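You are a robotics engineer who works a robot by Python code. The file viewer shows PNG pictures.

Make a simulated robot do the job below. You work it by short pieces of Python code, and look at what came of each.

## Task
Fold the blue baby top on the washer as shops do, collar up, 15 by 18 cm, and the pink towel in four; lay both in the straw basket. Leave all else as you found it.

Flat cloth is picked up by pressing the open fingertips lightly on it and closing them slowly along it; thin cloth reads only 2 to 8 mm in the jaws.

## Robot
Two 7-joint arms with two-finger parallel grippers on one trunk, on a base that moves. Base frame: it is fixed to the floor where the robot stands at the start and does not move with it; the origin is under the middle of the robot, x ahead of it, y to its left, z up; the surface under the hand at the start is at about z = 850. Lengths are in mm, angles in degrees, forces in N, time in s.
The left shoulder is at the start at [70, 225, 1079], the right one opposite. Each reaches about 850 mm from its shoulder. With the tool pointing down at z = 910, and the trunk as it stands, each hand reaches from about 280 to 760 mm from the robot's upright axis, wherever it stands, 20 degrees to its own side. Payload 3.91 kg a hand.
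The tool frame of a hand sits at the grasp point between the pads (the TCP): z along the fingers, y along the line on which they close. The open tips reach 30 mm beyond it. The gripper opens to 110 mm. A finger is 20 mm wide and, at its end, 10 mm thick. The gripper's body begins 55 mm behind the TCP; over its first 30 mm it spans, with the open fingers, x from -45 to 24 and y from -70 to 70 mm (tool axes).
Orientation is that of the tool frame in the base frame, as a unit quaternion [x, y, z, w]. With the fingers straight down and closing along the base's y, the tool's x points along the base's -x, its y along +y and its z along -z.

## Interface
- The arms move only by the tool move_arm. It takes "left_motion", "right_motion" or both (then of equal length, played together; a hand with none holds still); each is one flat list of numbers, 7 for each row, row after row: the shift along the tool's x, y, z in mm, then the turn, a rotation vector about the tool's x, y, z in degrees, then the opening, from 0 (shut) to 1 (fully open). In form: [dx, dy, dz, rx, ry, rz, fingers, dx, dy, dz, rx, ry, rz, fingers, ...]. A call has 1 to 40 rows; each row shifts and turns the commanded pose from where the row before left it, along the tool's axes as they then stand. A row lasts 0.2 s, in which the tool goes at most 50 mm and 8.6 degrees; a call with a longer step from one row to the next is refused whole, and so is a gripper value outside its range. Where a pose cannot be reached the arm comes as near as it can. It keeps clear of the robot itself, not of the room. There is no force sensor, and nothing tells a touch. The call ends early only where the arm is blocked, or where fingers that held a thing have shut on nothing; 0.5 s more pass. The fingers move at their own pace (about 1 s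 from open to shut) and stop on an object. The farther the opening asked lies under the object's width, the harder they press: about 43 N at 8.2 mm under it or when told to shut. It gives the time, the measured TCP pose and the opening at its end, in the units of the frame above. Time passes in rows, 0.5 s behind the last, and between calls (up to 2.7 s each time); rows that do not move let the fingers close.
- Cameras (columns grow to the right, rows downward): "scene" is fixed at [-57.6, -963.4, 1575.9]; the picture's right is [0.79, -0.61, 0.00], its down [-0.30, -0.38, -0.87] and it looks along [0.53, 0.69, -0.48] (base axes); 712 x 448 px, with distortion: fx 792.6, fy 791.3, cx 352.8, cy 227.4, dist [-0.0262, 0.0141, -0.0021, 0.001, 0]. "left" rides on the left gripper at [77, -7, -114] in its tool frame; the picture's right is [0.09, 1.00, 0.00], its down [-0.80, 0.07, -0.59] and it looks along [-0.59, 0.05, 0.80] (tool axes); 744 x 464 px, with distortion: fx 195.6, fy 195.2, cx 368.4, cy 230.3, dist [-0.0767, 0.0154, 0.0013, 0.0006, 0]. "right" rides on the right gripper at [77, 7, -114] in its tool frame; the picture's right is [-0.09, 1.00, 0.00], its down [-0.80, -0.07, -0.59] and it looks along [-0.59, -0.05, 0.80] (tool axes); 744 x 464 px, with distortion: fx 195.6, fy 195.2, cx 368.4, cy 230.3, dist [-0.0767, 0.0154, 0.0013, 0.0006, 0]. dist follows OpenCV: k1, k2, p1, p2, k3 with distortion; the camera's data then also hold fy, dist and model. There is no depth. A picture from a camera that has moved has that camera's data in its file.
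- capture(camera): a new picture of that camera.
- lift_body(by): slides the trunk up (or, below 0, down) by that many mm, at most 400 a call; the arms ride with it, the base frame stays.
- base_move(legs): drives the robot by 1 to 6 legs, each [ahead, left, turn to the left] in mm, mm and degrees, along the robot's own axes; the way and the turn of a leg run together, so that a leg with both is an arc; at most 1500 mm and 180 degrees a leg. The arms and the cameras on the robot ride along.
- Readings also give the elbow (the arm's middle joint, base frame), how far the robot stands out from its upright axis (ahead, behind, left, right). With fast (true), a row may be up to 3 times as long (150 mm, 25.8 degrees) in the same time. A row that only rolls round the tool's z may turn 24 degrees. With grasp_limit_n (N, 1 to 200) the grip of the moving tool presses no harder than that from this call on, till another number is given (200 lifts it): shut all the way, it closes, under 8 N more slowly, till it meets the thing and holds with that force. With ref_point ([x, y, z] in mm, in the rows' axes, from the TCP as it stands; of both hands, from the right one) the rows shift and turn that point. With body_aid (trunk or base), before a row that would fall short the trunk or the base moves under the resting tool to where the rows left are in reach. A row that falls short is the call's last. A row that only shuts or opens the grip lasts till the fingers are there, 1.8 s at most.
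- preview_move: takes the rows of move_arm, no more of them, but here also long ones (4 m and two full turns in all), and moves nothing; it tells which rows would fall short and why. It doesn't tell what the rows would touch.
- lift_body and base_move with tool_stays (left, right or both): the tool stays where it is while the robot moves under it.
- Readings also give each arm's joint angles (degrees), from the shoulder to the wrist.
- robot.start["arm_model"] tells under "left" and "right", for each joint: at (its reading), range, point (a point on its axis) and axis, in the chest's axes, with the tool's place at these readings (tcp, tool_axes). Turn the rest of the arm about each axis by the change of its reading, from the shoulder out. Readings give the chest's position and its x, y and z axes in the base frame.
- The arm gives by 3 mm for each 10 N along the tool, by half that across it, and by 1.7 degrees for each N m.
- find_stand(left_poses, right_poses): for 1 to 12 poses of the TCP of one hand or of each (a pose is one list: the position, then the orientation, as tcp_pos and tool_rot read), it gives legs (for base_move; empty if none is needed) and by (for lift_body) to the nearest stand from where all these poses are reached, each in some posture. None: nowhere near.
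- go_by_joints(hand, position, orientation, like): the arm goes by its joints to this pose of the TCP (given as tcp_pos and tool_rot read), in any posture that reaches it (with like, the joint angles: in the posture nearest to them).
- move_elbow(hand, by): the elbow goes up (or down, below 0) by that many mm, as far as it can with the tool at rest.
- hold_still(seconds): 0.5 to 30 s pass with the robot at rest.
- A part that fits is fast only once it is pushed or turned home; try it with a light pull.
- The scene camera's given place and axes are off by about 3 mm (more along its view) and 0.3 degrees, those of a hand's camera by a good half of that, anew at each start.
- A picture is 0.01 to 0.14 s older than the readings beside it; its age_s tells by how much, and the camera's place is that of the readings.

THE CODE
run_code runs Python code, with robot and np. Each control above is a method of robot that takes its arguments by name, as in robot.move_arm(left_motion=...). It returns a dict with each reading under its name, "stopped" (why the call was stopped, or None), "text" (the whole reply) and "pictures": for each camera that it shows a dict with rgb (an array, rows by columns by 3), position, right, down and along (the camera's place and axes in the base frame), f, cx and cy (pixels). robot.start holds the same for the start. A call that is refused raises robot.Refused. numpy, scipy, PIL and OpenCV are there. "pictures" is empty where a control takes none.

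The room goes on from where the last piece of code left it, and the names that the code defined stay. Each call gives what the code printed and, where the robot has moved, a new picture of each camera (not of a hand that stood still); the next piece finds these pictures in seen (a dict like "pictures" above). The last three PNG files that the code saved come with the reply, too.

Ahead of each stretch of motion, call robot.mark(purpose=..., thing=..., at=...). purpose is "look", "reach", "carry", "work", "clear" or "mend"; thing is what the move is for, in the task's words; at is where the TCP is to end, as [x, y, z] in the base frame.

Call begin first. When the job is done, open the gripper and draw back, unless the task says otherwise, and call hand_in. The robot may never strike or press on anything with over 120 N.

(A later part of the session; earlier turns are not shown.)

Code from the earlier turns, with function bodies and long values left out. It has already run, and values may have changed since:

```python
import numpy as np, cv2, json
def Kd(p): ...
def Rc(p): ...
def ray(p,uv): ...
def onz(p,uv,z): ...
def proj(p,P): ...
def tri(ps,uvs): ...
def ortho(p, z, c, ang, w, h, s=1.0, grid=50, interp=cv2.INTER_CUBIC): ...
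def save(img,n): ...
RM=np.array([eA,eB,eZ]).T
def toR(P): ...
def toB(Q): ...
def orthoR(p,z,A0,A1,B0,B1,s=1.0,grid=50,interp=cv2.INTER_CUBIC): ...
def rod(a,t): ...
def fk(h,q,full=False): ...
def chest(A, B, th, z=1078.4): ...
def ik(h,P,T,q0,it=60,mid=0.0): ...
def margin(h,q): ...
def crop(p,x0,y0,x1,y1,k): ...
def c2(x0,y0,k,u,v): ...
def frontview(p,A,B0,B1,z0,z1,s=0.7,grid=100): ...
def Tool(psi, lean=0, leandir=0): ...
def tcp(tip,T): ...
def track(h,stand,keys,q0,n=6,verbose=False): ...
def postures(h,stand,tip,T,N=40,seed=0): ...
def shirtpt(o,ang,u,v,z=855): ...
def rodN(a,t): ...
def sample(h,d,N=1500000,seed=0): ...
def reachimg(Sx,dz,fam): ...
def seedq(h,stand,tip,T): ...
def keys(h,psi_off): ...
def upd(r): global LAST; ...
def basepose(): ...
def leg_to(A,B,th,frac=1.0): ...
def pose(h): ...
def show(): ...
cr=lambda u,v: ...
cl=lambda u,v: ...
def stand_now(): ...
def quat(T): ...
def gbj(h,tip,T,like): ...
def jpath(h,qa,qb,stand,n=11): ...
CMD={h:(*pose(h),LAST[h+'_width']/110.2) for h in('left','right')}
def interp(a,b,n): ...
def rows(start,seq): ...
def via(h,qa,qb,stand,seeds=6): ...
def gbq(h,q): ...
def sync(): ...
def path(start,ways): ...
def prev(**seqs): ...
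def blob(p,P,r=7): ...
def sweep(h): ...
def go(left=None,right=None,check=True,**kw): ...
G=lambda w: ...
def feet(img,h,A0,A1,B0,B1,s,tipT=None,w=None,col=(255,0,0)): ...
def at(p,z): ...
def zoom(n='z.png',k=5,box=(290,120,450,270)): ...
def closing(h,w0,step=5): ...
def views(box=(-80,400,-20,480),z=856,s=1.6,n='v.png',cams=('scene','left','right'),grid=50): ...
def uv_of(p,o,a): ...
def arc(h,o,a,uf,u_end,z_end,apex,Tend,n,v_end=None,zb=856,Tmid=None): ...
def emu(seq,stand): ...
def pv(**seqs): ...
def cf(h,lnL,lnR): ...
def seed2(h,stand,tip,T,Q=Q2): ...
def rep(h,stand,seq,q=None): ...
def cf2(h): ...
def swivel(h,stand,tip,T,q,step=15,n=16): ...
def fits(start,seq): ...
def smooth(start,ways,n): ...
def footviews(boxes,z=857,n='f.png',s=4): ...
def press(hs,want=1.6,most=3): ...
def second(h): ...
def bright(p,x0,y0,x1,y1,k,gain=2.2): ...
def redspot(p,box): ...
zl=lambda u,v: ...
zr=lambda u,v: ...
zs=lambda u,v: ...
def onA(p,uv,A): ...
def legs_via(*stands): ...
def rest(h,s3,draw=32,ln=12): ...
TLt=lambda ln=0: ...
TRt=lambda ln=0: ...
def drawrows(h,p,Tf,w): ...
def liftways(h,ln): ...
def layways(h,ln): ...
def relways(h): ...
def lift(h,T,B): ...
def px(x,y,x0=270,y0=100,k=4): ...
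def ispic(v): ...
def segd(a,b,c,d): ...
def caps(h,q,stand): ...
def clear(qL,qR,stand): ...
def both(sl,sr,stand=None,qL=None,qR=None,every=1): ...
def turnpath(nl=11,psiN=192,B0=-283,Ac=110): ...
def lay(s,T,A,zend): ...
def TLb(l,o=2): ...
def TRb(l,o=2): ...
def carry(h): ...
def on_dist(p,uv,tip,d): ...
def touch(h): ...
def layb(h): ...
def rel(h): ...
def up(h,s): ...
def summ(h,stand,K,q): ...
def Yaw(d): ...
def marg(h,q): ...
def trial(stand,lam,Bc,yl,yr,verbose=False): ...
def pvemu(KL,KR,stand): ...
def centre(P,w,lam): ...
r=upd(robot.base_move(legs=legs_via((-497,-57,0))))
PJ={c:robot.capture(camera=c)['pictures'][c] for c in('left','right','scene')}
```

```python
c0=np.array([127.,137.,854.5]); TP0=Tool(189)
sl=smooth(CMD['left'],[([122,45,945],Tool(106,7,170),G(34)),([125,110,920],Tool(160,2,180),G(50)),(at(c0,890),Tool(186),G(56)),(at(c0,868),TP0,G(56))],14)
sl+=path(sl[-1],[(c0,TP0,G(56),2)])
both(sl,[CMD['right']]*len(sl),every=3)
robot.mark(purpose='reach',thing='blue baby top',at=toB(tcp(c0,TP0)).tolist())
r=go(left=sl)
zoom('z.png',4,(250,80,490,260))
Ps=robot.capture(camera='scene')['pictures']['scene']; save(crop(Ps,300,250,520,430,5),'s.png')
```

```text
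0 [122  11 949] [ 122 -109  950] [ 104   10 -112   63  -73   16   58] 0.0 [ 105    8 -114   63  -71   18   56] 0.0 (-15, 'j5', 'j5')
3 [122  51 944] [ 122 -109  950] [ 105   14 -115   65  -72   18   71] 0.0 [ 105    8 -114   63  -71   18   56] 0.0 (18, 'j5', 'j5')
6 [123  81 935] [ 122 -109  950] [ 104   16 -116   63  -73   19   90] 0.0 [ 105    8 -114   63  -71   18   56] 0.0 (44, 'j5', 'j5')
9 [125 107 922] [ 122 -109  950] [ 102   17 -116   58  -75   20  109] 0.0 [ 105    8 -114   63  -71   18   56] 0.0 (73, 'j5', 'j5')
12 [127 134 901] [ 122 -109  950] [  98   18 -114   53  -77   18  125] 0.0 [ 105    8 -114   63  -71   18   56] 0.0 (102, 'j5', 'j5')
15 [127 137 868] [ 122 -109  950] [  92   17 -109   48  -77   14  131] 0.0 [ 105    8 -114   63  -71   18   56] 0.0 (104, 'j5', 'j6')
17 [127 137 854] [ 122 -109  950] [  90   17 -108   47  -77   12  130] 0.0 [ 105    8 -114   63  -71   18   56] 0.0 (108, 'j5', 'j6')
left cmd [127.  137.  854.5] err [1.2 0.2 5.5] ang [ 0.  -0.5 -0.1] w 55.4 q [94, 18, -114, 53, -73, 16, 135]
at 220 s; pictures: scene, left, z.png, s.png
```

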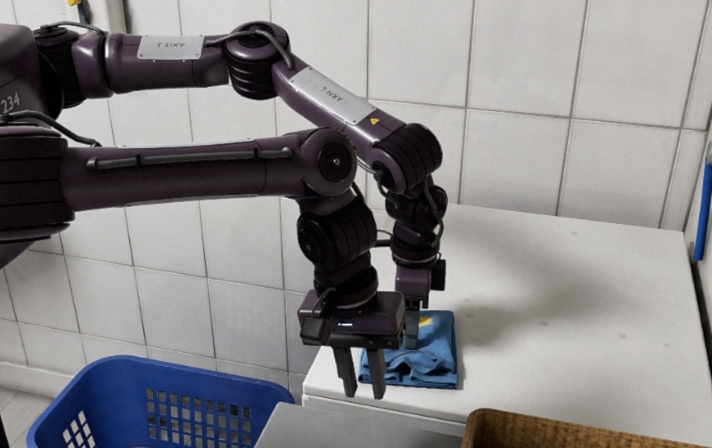

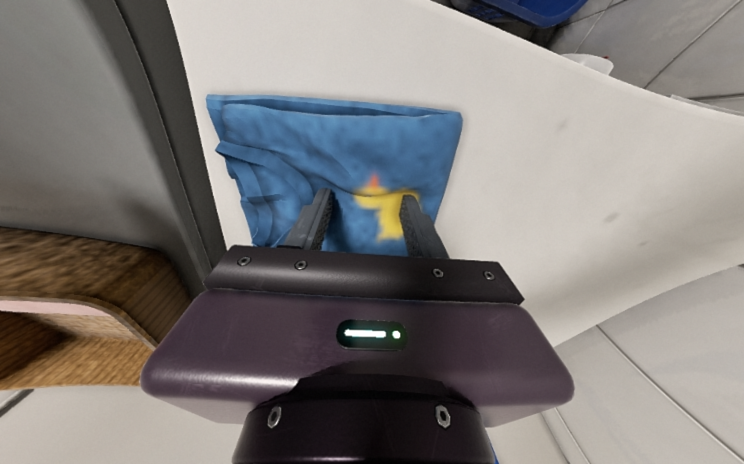

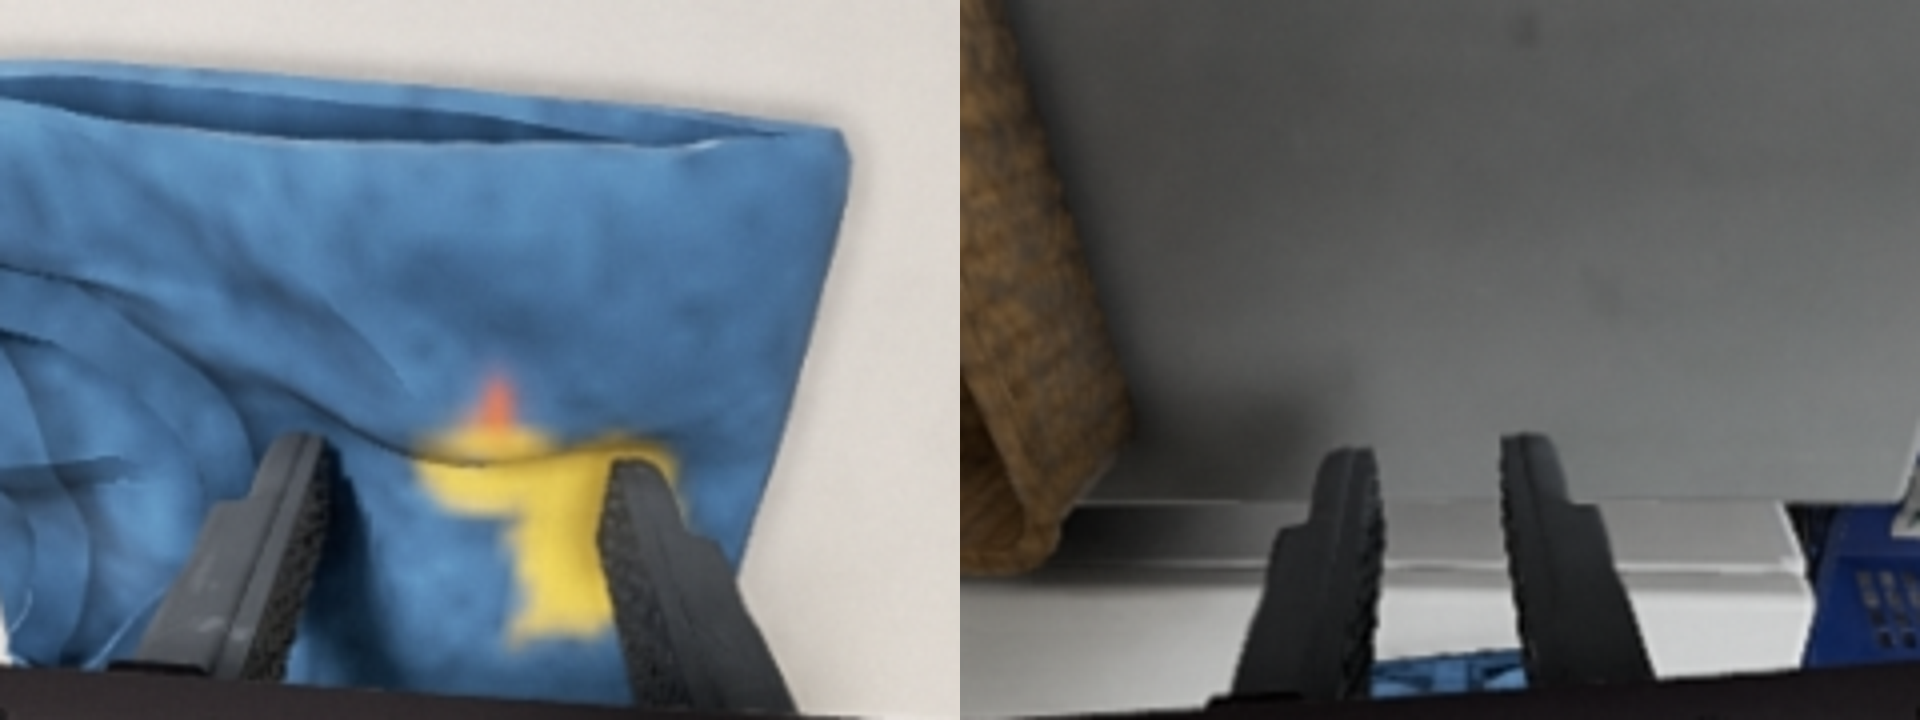

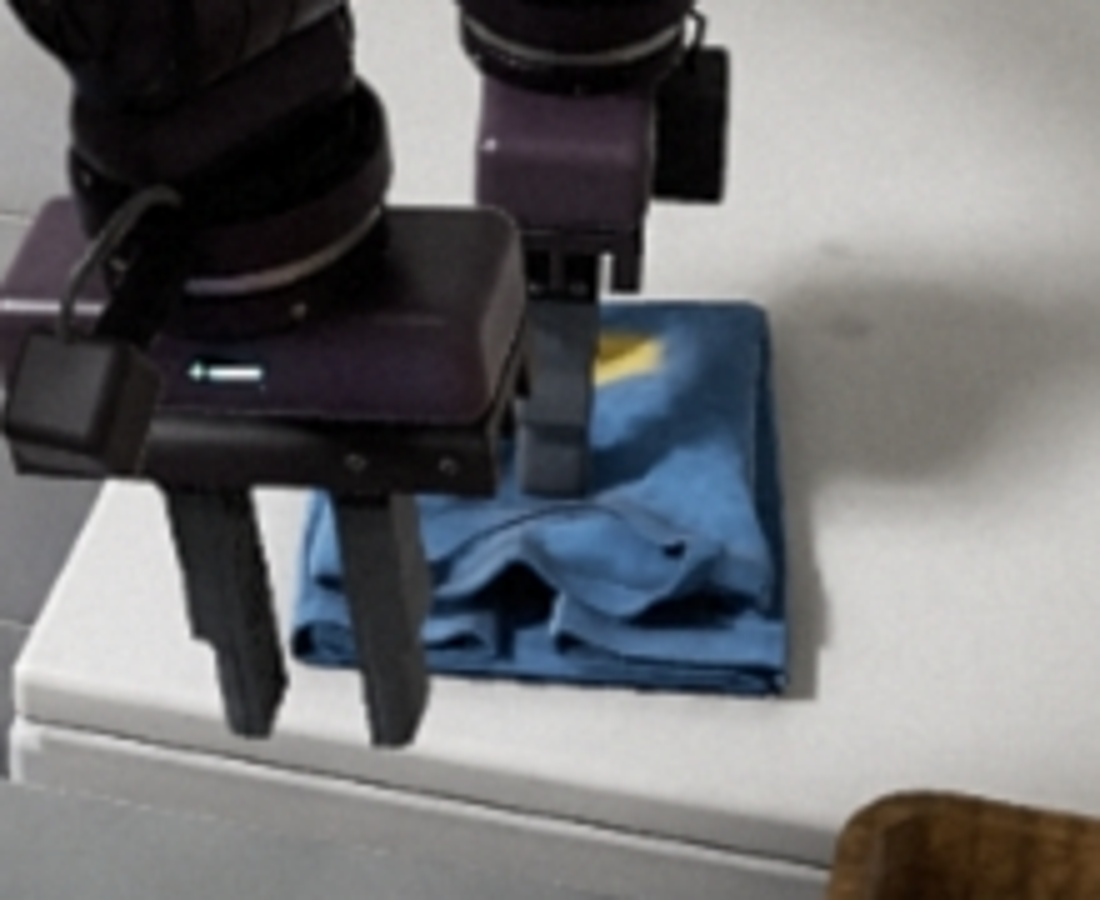

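```python
def turn(f):
    s=np.clip((f-0.35)/0.65,0,1); s=s*s*(3-2*s)
    return (np.array([127-62*f**2,137-55*s,857.8]),Tool(189-99*f),G(56))
robot.mark(purpose='work',thing='blue baby top',at=toB(tcp(turn(1)[0],turn(1)[1])).tolist())
sl=[turn(f) for f in (0.01,0.06,0.13,0.2,0.27,0.34,0.4,0.44)]
r=go(left=sl)
PK={c:robot.capture(camera=c)['pictures'][c] for c in('left','scene')}
save(np.hstack([orthoR(PK[c],862,-40,260,-40,260,2.4,50) for c in PK]),'v.png'); save(crop(PK['scene'],300,250,520,430,5),'s.png')
```

```text
left cmd [115.  134.1 857.8] err [ 1.5 -0.1  2.9] ang [-0.1 -0.2  0.3] w 55.4 q [100, 19, -124, 61, -67, 22, 100]
at 223 s; pictures: scene, left, v.png, s.png
```

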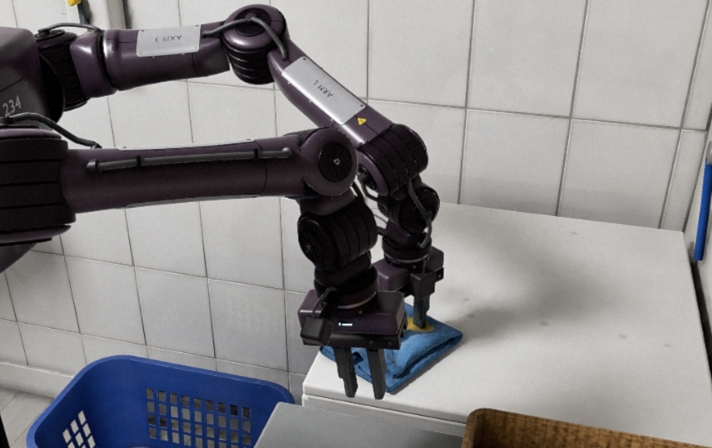

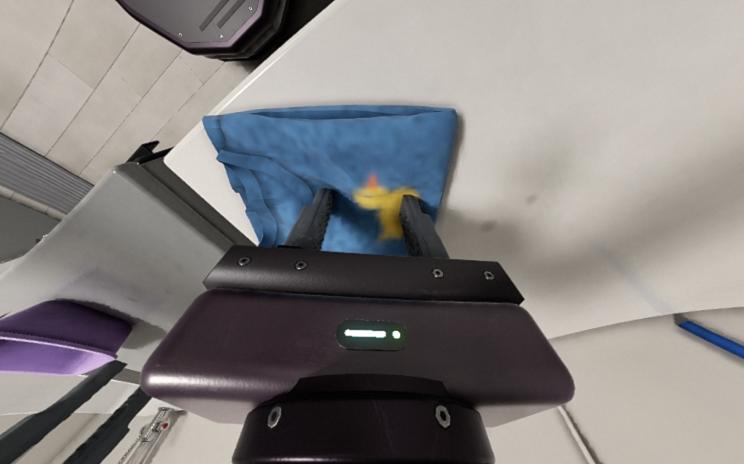

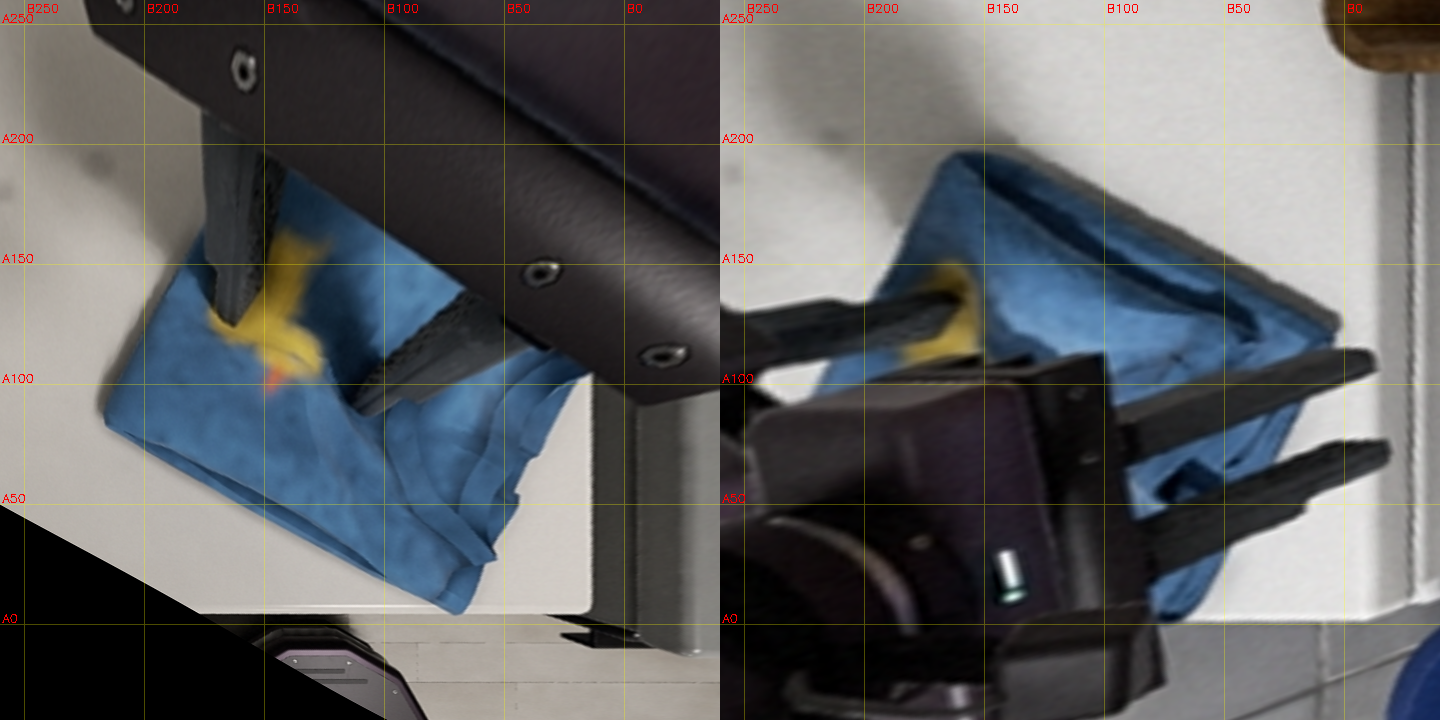

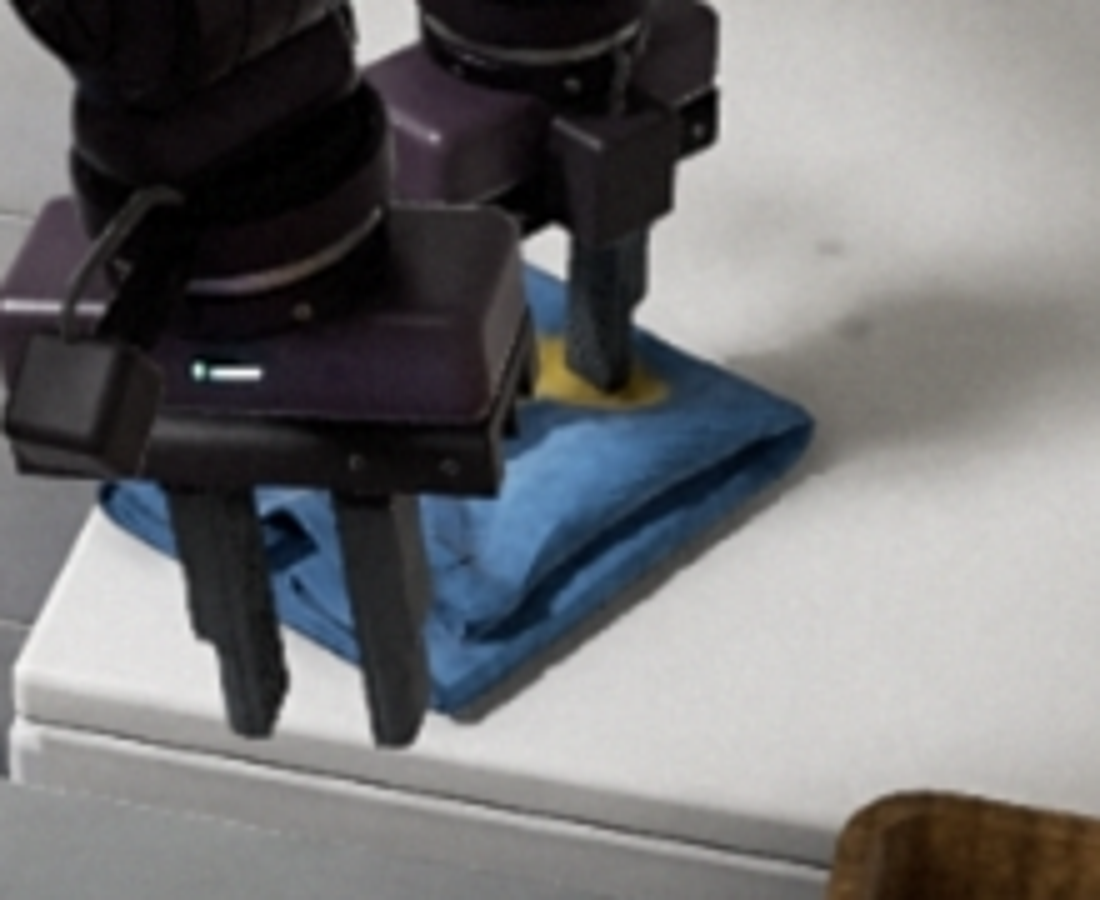

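```python
def turn2(g):
    f=0.44+0.56*g
    s=np.clip((f-0.35)/0.65,0,1); s=s*s*(3-2*s)
    return (np.array([127-62*f**2,137-53*s,858.2]),Tool(189-99*f-9*g),G(56))
gs=np.linspace(0,1,15)[1:]; gs=0.65*gs+0.35*(0.5-0.5*np.cos(np.pi*gs))
sl=[turn2(g) for g in gs]
LAM=62; TLs,TRs=Yaw(-12)@Tool(90,LAM,180),Yaw(14)@Tool(270,LAM,180)
sr=smooth(CMD['right'],[([50,-95,950],Yaw(3)@Tool(270,24,180),G(55)),([-30,-45,925],Yaw(9)@Tool(270,46,180),G(90)),([-68,8,882],TRs,G(100))],14)
print(len(sr)); both(sl+[sl[-1]]*(len(sr)-len(sl)),sr,every=2)
r=go(left=sl,right=sr)
PK={c:robot.capture(camera=c)['pictures'][c] for c in('left','scene','right')}
save(np.hstack([orthoR(PK[c],856,-100,200,-60,240,2.4,50) for c in ('left','scene')]),'v.png'); save(np.hstack([crop(PK['scene'],240,260,460,440,4),crop(PK['right'],250,90,490,270,4)]),'s.png')
```

```text
14
0 [113 132 858] [ 109 -108  950] [  96   19 -117   57  -72   18   92] 0.0 [ 107   12 -113   71  -70   13   60] 0.0 (106, 'j5', 'j6')
2 [109 126 858] [  78 -103  950] [  95   20 -115   58  -73   16   84] 0.0 [ 108   17 -111   87  -68    2   69] 0.0 (104, 'j5', 'j6')
4 [103 117 858] [ 42 -92 950] [  95   20 -115   61  -72   15   76] 0.0 [ 109   20 -110  102  -68  -11   78] 0.0 (105, 'j5', 'grip')
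6 [ 95 105 858] [  4 -72 941] [  96   20 -115   64  -72   15   68] 0.0 [ 107   19 -111  114  -68  -26   88] 0.0 (109, 'j5', 'grip')
8 [ 86  94 858] [-28 -47 926] [  96   20 -115   67  -72   14   60] 0.0 [ 106   10 -115  120  -71  -42  101] 0.0 (111, 'grip', 'grip')
10 [ 77  87 858] [-50 -23 909] [  97   20 -115   70  -71   14   53] 0.0 [ 103   -2 -120  119  -78  -53  117] 0.0 (102, 'grip', 'grip')
12 [ 68  84 858] [-64  -1 890] [  97   21 -115   73  -71   13   46] 0.0 [ 102  -18 -128  114  -84  -57  134] 0.1 (100, 'grip', 'grip')
13 [ 65  84 858] [-68   8 882] [  98   22 -115   74  -71   13   44] 0.0 [ 102  -23 -132  112  -84  -57  139] 1.5 (104, 'grip', 'grip')
NOT RUN: right hand would fall short: row 14 (row 14: the arm would meet the robot's body; short by 13.0 mm and 3.0 degrees; another posture of the arm reaches the last pose; with body_aid the robot looks for a place from which the rows are in reach)
at 223 s; pictures: scene, v.png, s.png
```

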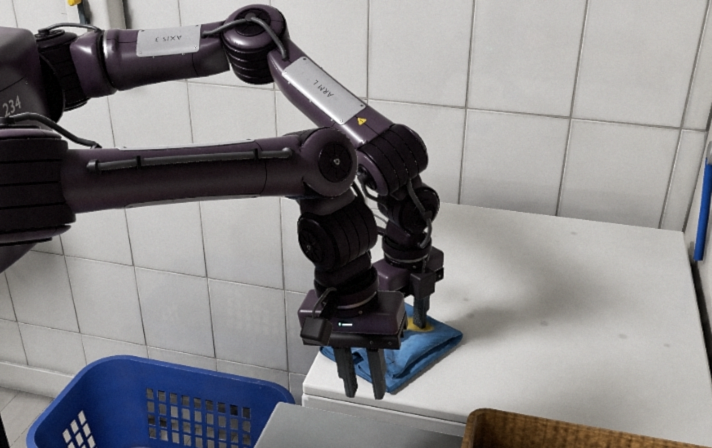

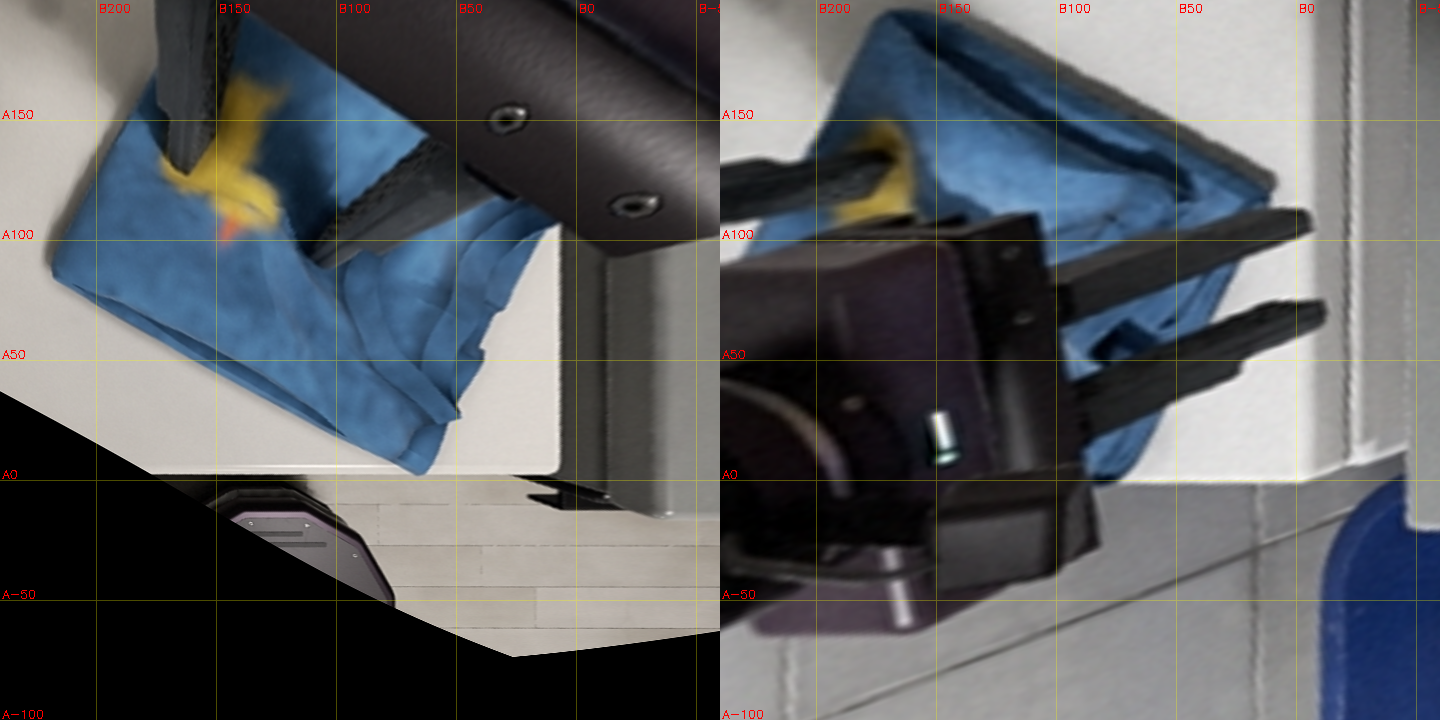

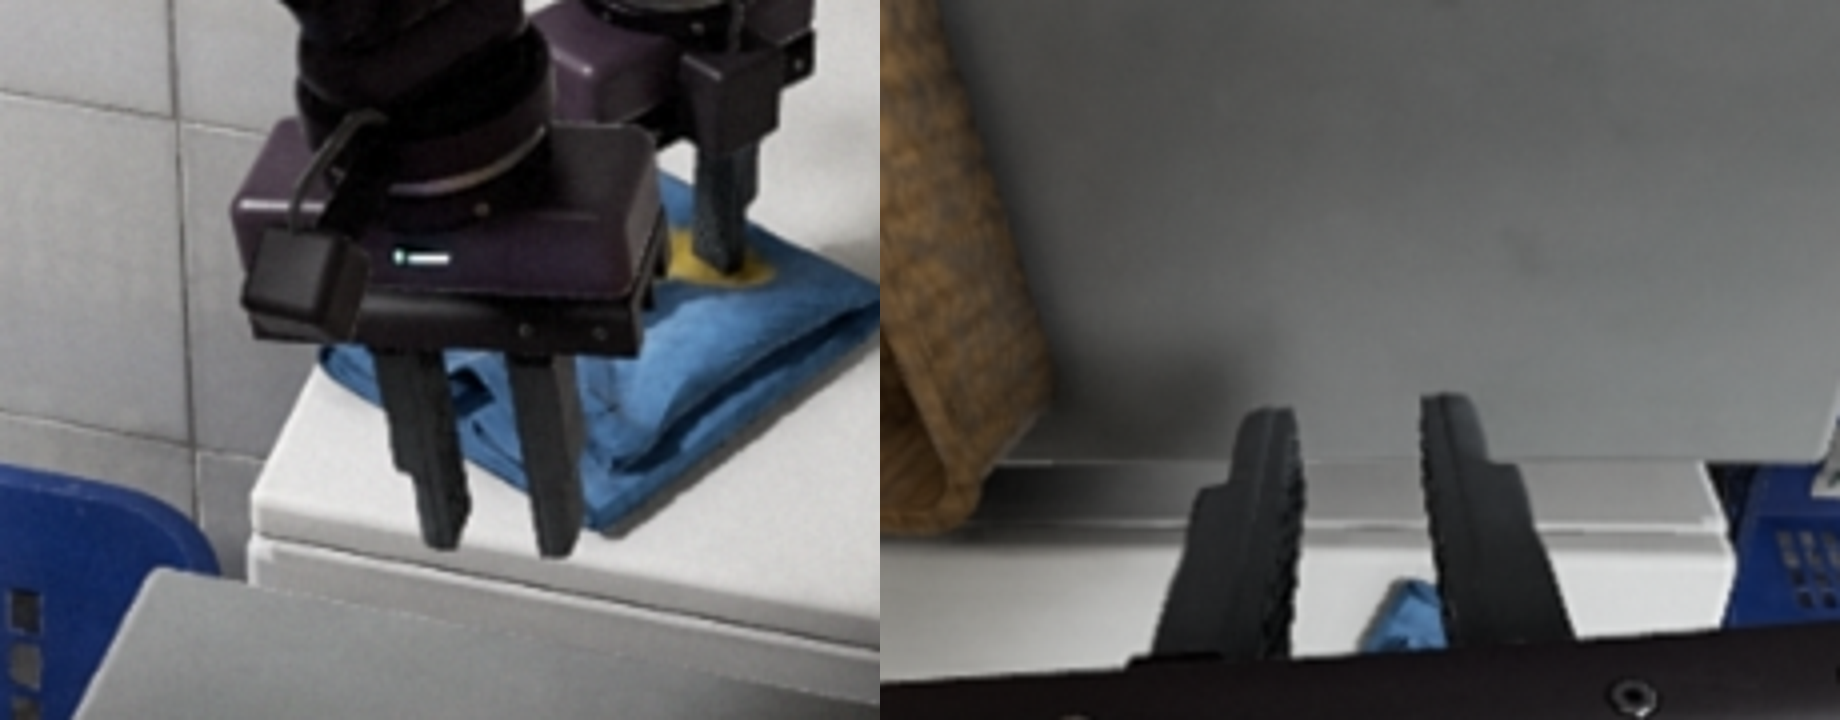

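```python
def Ts(h,lam,yaw): return Yaw(yaw)@Tool(90 if h=='left' else 270,lam,180)
def byP(h,P,w,lam,yaw):
    l=np.radians(lam); e=Yaw(yaw)@np.array([np.cos(l),0,np.sin(l)])
    return (np.array(P,float)+w/2*e,Ts(h,lam,yaw),G(w))
def rightseq(lam,yaw,B=38):
    back=-Yaw(yaw)@np.array([1.,0,0])
    pre=byP('right',np.array([-22,B,826])+55*back,100,lam,yaw)
    s1=smooth(CMD['right'],[([50,-95,950],Ts('right',24,yaw*0.2),G(55)),([-25,-45,922],Ts('right',44,yaw*0.7),G(90)),pre],14)
    s2=path(s1[-1],[byP('right',[-22,B,815],100,lam,yaw),byP('right',[-20,B,846],36,lam,yaw),byP('right',[-6,B,850],8,lam,yaw),([40,B,930],Ts('right',50,yaw),0),([70,B,1000],Ts('right',45,yaw),0)])
    return s1,s2
for lam,yaw in [(62,14),(60,20),(57,14),(57,20),(57,26),(54,14),(54,20)]:
    s1,s2=rightseq(lam,yaw)
    L=sl+[sl[-1]]*(len(s1)+len(s2)-len(sl))
    print(lam,yaw,s1[-1][0].round(0),len(s1),pv(left=L,right=s1+s2)[:200])
```

```text
62 14 [-53.  30. 870.] 14 right hand would fall short: row 23 (row 23: the arm would meet the other arm; short by 18.0 mm and 1.0 degrees; another posture of the arm reaches the last pose; with body_aid the robot looks for a p
60 20 [-50.  28. 869.] 14 right hand would fall short: row 23 (row 23: the arm would meet the other arm; short by 15.0 mm and 1.0 degrees; another posture of the arm reaches the last pose; with body_aid the robot looks for a p
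57 14 [-49.  31. 868.] 14 right hand would fall short: row 23 (row 23: the arm would meet the other arm; short by 18.0 mm and 1.0 degrees; another posture of the arm reaches the last pose; with body_aid the robot looks for a p
57 20 [-48.  29. 868.] 14 right hand would fall short: row 23 (row 23: the arm would meet the other arm; short by 15.0 mm and 1.0 degrees; another posture of the arm reaches the last pose; with body_aid the robot looks for a p
57 26 [-47.  26. 868.] 14 right hand would fall short: row 23 (row 23: the arm would meet the other arm; short by 12.0 mm and 1.0 degrees; another posture of the arm reaches the last pose; with body_aid the robot looks for a p
54 14 [-47.  32. 866.] 14 right hand would fall short: row 23 (row 23: the arm would meet the other arm; short by 18.0 mm and 1.0 degrees; another posture of the arm reaches the last pose; with body_aid the robot looks for a p
54 20 [-46.  29. 866.] 14 right hand would fall short: row 23 (row 23: the arm would meet the other arm; short by 15.0 mm and 1.0 degrees; another posture of the arm reaches the last pose; with body_aid the robot looks for a p
at 223 s; pictures: scene
```

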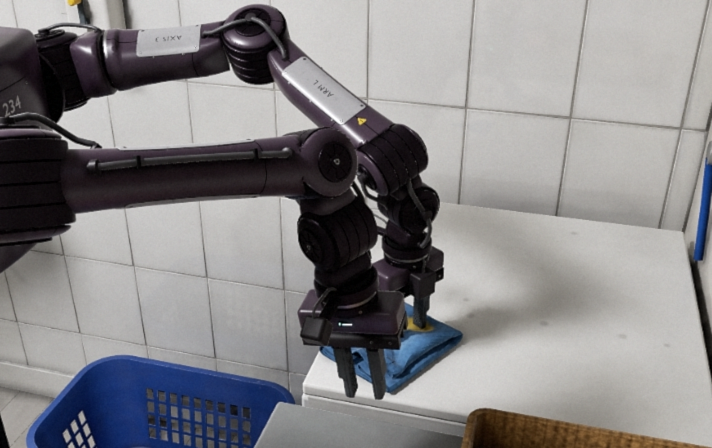

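```python
s1,s2=rightseq(60,18)
both(sl,s1,every=3)
r=go(left=sl,right=s1)
PK={c:robot.capture(camera=c)['pictures'][c] for c in('left','scene','right')}
save(np.hstack([orthoR(PK[c],856,-100,200,-60,240,2.4,50) for c in ('left','scene')]),'v.png'); save(np.hstack([crop(PK['scene'],240,260,460,440,4),crop(PK['right'],250,90,490,270,4)]),'s.png')
```

```text
0 [113 132 858] [ 109 -108  950] [  96   19 -117   57  -72   18   92] 0.0 [ 107   12 -113   71  -70   13   60] 0.0 (106, 'j5', 'j6')
3 [106 122 858] [ 58 -97 950] [  95   20 -115   60  -73   16   80] 0.0 [ 108   19 -110   96  -68   -5   73] 0.0 (104, 'j5', 'j6')
6 [ 95 105 858] [ -2 -68 937] [  96   20 -115   64  -72   15   68] 0.0 [ 105   20 -110  116  -67  -29   85] 0.0 (112, 'j5', 'grip')
9 [ 81  90 858] [-37 -25 909] [  97   20 -115   68  -71   14   56] 0.0 [  94   12 -111  119  -71  -55   91] 0.0 (100, 'grip', 'grip')
12 [ 68  84 858] [-50  18 878] [  97   21 -115   73  -71   13   46] 0.0 [  78   14 -110  115  -47  -77   61] 0.0 (76, 'grip', 'grip')
13 [ 65  84 858] [-51  29 869] [  98   22 -115   74  -71   13   44] 0.0 [  80   10 -116  113  -40  -78   59] 0.0 (82, 'grip', 'grip')
left cmd [ 65.   84.  858.2] err [ 0.9 -0.2  2.4] ang [-0.4 -0.3  0.2] w 55.4 q [106, 20, -127, 79, -61, 20, 50]
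right cmd [-50.5  28.7 869.3] err [0.5 0.4 0.1] ang [-0.1 -0.   0.1] w 99.6 q [92, -7, -123, 110, -72, -68, 106]
at 228 s; pictures: scene, right, left, v.png, s.png
```

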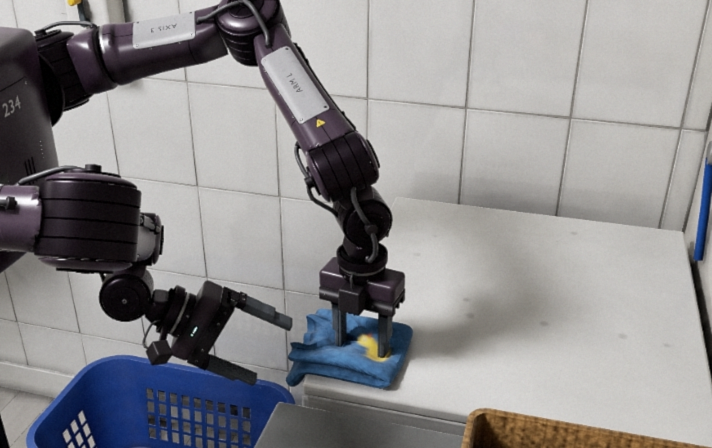

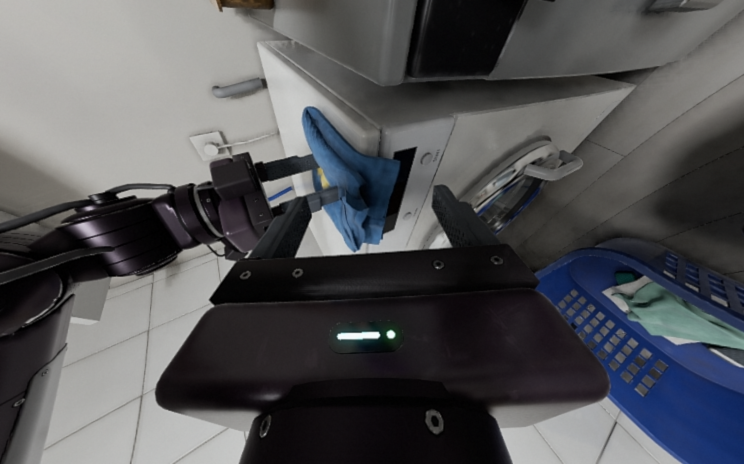

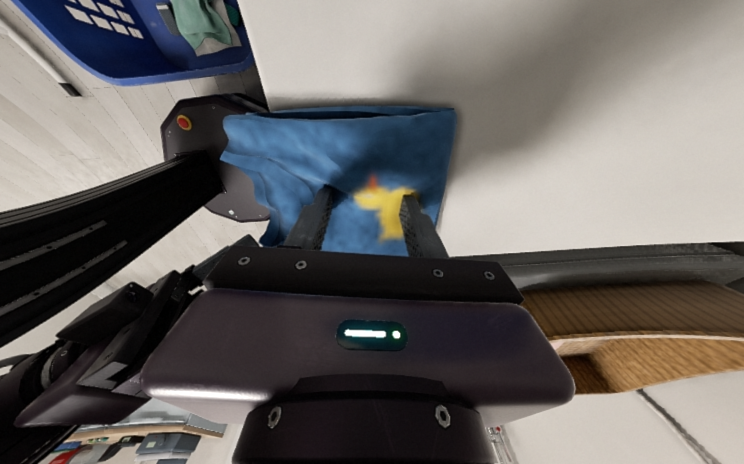

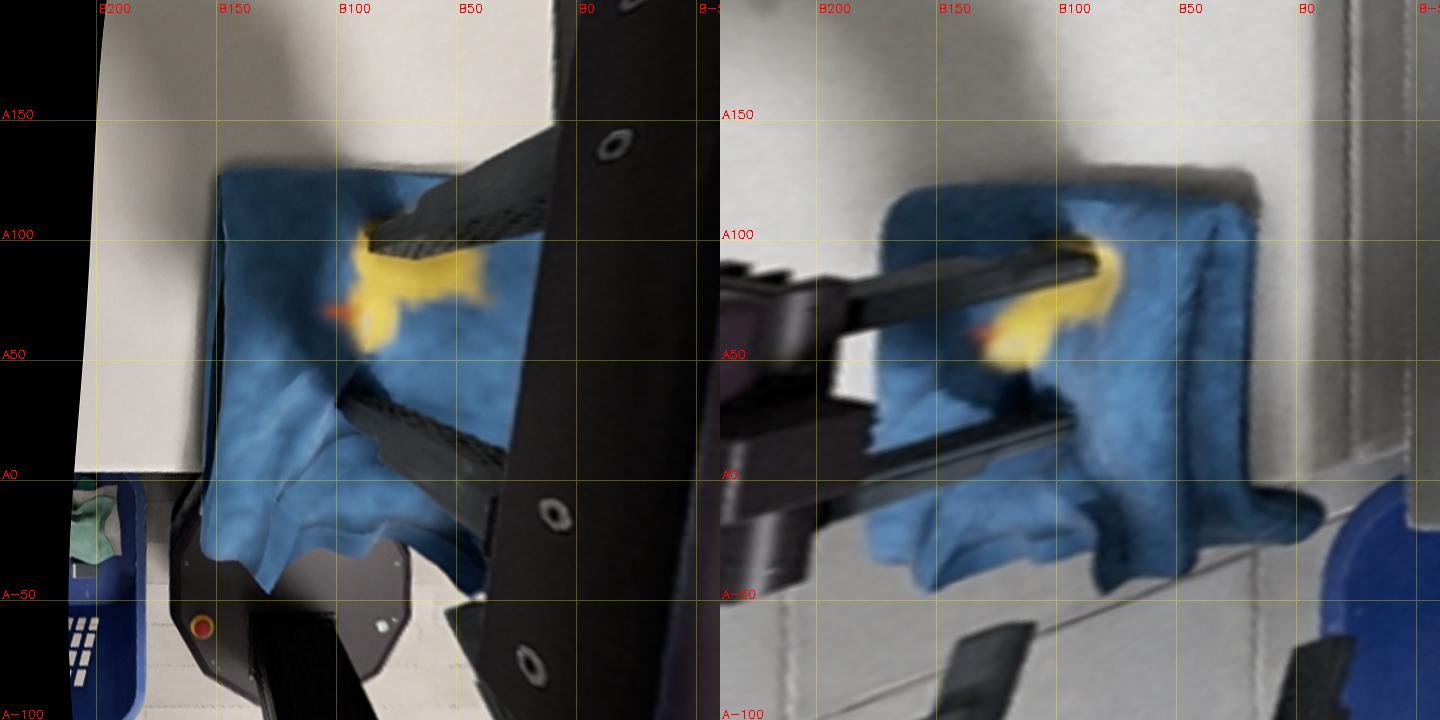

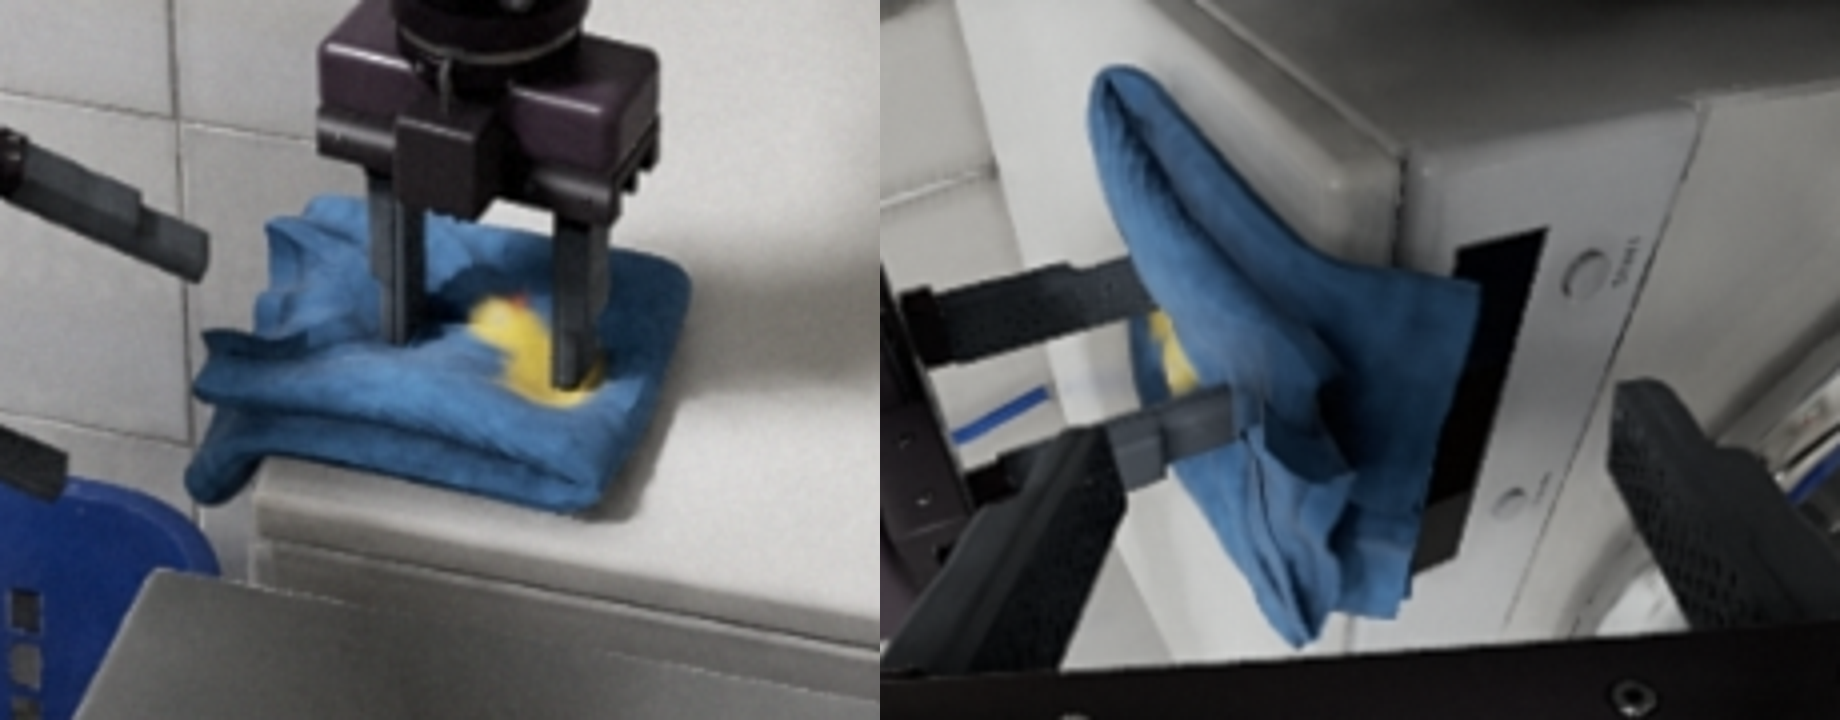

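```python
S_,R_,L_=PK['scene'],PK['right'],PK['left']
save(np.hstack([crop(S_,275,300,345,400,9),crop(R_,325,140,425,240,9)]),'s.png')
def ps(x,y): return (240+x/4-0.5,260+y/4-0.5)
def pr(x,y): return (250+(x-880)/4-0.5,90+y/4-0.5)
def onA(p,uv,A):
    o=toR(p['position']); v=ray(p,[uv])[0]@RM; return (o+v*(A-o[0])/v[0]).round(1)
def onB(p,uv,B):
    o=toR(p['position']); v=ray(p,[uv])[0]@RM; return (o+v*(B-o[1])/v[1]).round(1)
X,e=tri([S_,R_],[[ps(198,502)],[pr(1478,283)]]); print('hem right',toR(X).round(1),e)
X,e=tri([S_,R_],[[ps(196,392)],[pr(1338,380)]]); print('shoulder right',toR(X).round(1),e)
X,e=tri([S_,R_],[[ps(203,332)],[pr(1355,473)]]); print('collar right',toR(X).round(1),e)
X,e=tri([S_,R_,L_],[[ps(268,222)],[pr(1303,648)],[(221,157)]]); print('collar left',toR(X).round(1),e)
X,e=tri([S_,R_],[[ps(258,462)],[pr(1350,160)]]); print('washer corner?',toR(X).round(1),e)
print('hem left',[onB(R_,pr(1398,615),b) for b in (145,152,158)])
print('hem mid',[onB(R_,pr(1440,440),b) for b in (50,60,70)])
print('start btn',onA(R_,pr(1585,275),0),'btn2',onA(R_,pr(1510,502),0),'panel corner',onA(R_,pr(1415,155),0),onB(R_,pr(1415,155),2))
print(toR(R_['position']))
```

```text
hem right [-28.7  15.3 827.7] [3.4, 3.4]
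shoulder right [-32.   29.  865.5] [3.9, 3.9]
collar right [-38.7  56.7 865.5] [7.8, 7.8]
collar left [-35.7 131.6 870.8] [3.4, 2.4, 1.7]
washer corner? [ -2.4  -0.  854.2] [11.3, 11.3]
hem left [array([-29.5, 145. , 829.2]), array([-25.8, 152. , 825.9]), array([-22.7, 158. , 823.2])]
hem mid [array([-38.4,  50. , 835.2]), array([-30.2,  60. , 827.8]), array([-22. ,  70. , 820.3])]
start btn [  0.   44.3 755. ] btn2 [  0.  150.5 754.7] panel corner [  0.   -4.2 826.3] [ 11.4   2.  818. ]
[-148.68438504  -84.44189508  935.2       ]
at 228 s; pictures: s.png
```

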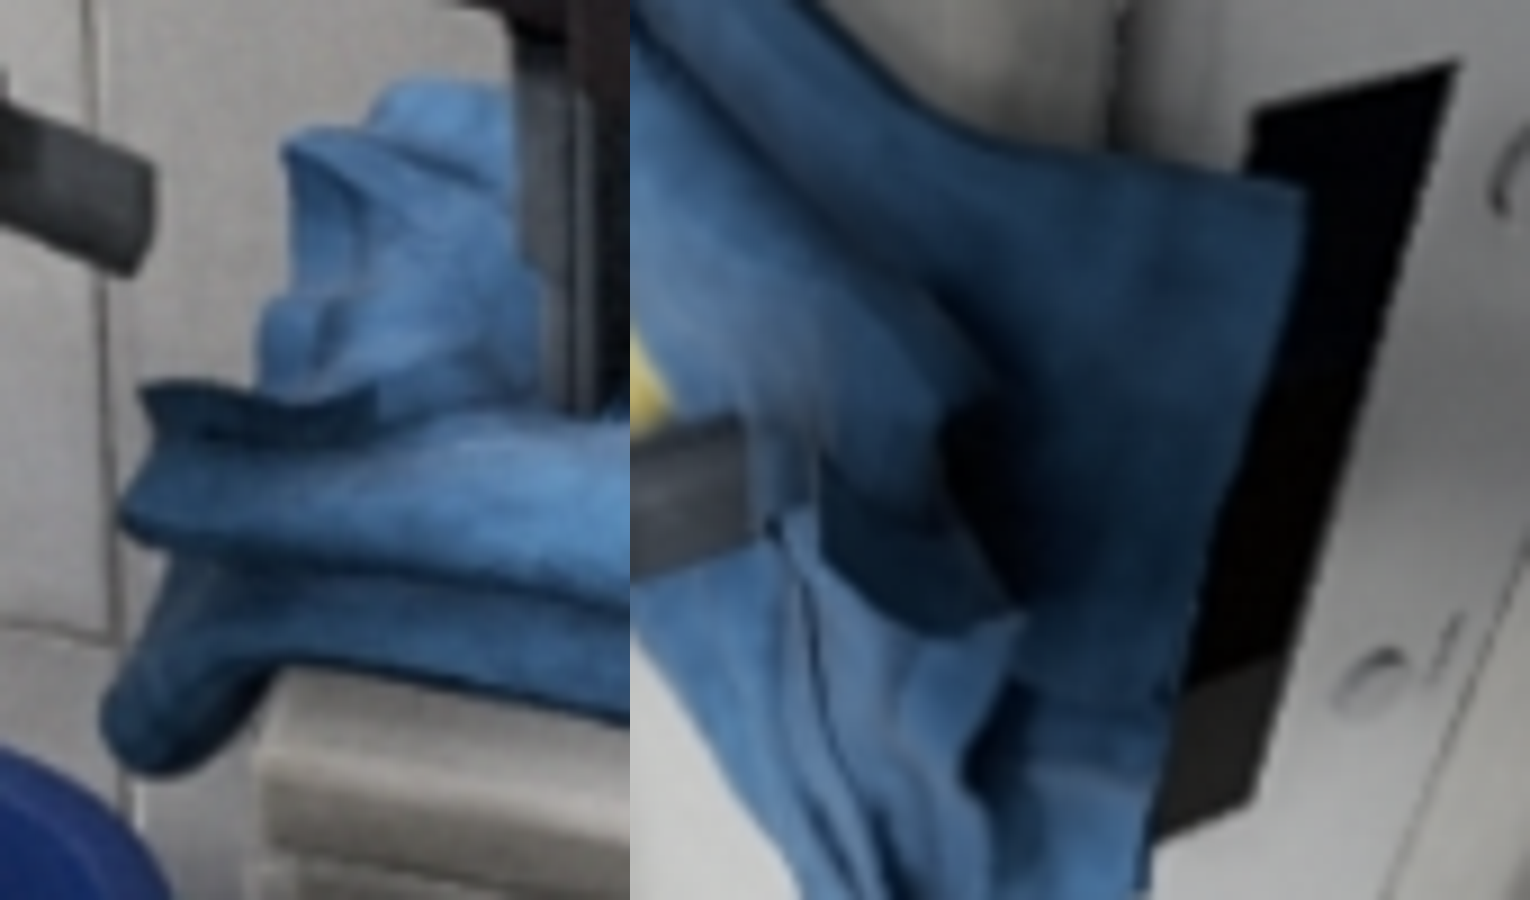

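```python
OL,OR=11,16
def Tb(h,lam): return TLb(lam,OL) if h=='left' else TRb(lam,OR)
BG={'left':133.,'right':42.}
def byP(h,A,z,w,lam=60,back=0,dB=0):
    l=np.radians(lam); e=np.array([np.cos(l),0,np.sin(l)]); T=Tb(h,lam); hz=np.array([T[0,2],T[1,2],0]); hz/=np.linalg.norm(hz)
    return (np.array([A,BG[h]+dB,z])-back*hz+w/2*e,T,G(w))
preL=byP('left',-6.5,808,108,back=50); preR=byP('right',-6.5,808,108,back=50)
sl=path(CMD['left'],[([65,84,880],CMD['left'][1],G(56),1)])
sl+=smooth(sl[-1],[([58,102,905],TLb(6,2),G(62)),([12,128,925],TLb(26,6),G(80)),([-28,140,897],TLb(49,9),G(104)),preL],13)
sr=[CMD['right']]*6+path(CMD['right'],[(*preR,8)])
print(len(sl),len(sr),preL[0],preR[0])
for w in sl: 
    T=w[1]; e=T[:,1]*np.sign(T[0,1]); print((w[0]-e*w[2]*55).round(0),end=' ')
both(sl,sr+[sr[-1]]*(len(sl)-len(sr)),every=2)
def gripseq(h,start):
    s=path(start,[(*byP(h,-6.5,806,108),3)])
    s+=path(s[-1],[(*byP(h,-7,814,104),1),(*byP(h,-14,823,88),2),(*byP(h,-19,836,66),2),(*byP(h,-18,848,44),3),(*byP(h,-17,849,8),6),(*byP(h,-17,849,8)[:2],0,2)])
    return s
gl_,gr_=gripseq('left',sl[-1]),gripseq('right',sr[-1])
print(pv(left=sl+gl_,right=sr+[sr[-1]]*(len(sl)-len(sr))+gr_))
```

```text
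14 14 [-28.28621658 143.95011742 854.7653718 ] [-26.96579955  26.28383401 854.7653718 ]
[ 37.  88. 880.] [ 35.  93. 888.] [ 31.  98. 897.] [ 25. 104. 903.] [ 13. 112. 907.] [ -5. 120. 910.] [-22. 127. 908.] [-37. 132. 899.] [-53. 136. 884.] [-61. 139. 867.] [-61. 141. 851.] [-59. 142. 836.] [-57. 143. 821.] [-55. 144. 808.] 0 [ 65  84 880] [-51  29 869] [ 102   21 -118   76  -70   17   46] 0.0 [  83    5 -117  111  -55  -75   77] 0.0 (76, 'grip', 'grip')
2 [ 61  97 899] [-51  29 869] [ 103   29 -114   84  -70   11   52] 0.0 [  81    9 -116  113  -43  -77   62] 0.0 (80, 'grip', 'grip')
4 [ 46 112 915] [-51  29 869] [ 103   41 -109   99  -69   -1   58] 0.0 [  80   10 -116  113  -38  -78   58] 0.0 (70, 'grip', 'grip')
6 [ 14 127 925] [-48  28 867] [  97   56 -101  118  -66  -18   57] 0.0 [  81   11 -117  113  -35  -77   56] 0.0 (55, 'grip', 'grip')
8 [-16 136 914] [-42  28 864] [ 77  71 -91 132 -51 -38  43] 0.0 [  82   10 -120  112  -30  -76   57] 0.0 (58, 'grip', 'grip')
10 [-28 141 892] [-36  27 860] [ 51  80 -87 135  -4 -46   3] 0.0 [  83   10 -122  111  -25  -75   56] 0.0 (69, 'grip', 'grip')
12 [-28 143 866] [-30  27 857] [ 32  77 -83 131  24 -40 -21] 0.0 [  84   10 -124  111  -20  -75   55] 0.0 (75, 'grip', 'grip')
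13 [-28 144 855] [-27  26 855] [ 25  75 -81 128  31 -36 -27] 0.0 [  84   10 -124  110  -18  -74   54] 0.0 (78, 'grip', 'grip')
every row is in reach
at 231 s; pictures: scene
```

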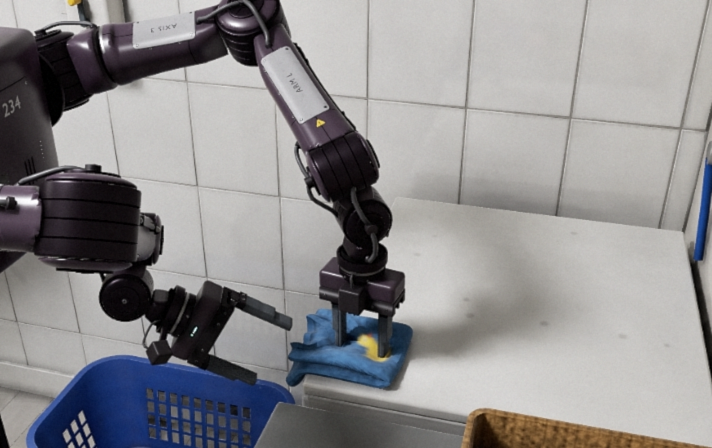

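```python
sl=path(CMD['left'],[([65,84,884],CMD['left'][1],G(58),1)])
sl+=smooth(sl[-1],[([57,102,909],TLb(6,2),G(66)),([10,128,928],TLb(26,6),G(86)),([-31,140,899],TLb(49,9),G(106)),preL],13)
robot.mark(purpose='reach',thing='blue baby top',at=toB(tcp(*byP('left',-17,849,8)[:2])).tolist())
r=go(left=sl,right=sr); show()
PK={c:robot.capture(camera=c)['pictures'][c] for c in('left','scene','right')}
save(crop(PK['scene'],220,260,440,440,5),'s.png'); save(np.hstack([crop(PK[c],250,90,490,270,4) for c in('left','right')]),'z.png')
```

```text
left cmd [-28.3 144.  854.8] err [ 0.4 -0.4 -0.2] ang [ 0.1 -0.1 -0.2] w 106.4 q [66, 73, -126, 128, 39, -38, -22]
right cmd [-27.   26.3 854.8] err [-0.1  0.2  0.2] ang [ 0.  -0.1  0.1] w 106.4 q [95, -7, -130, 108, -55, -68, 105]
t 235.8 stopped None base [-495.   -56.6   -0.1] chest z 1207.5
  left tip [-27.9 143.6 854.5] psi 80.2 z [ 0.85 -0.19 -0.49] w 106.4 q [66.2, 72.7, -126.0, 128.3, 39.3, -38.0, -21.8] elbow [-337.  448. 1155.]
  right tip [-27.   26.5 854.9] psi 284.1 z [ 0.83  0.28 -0.48] w 106.4 q [95.2, -7.3, -129.9, 107.5, -55.0, -67.8, 105.2] elbow [-131. -229. 1222.]
at 236 s; pictures: scene, right, left, s.png, z.png
```

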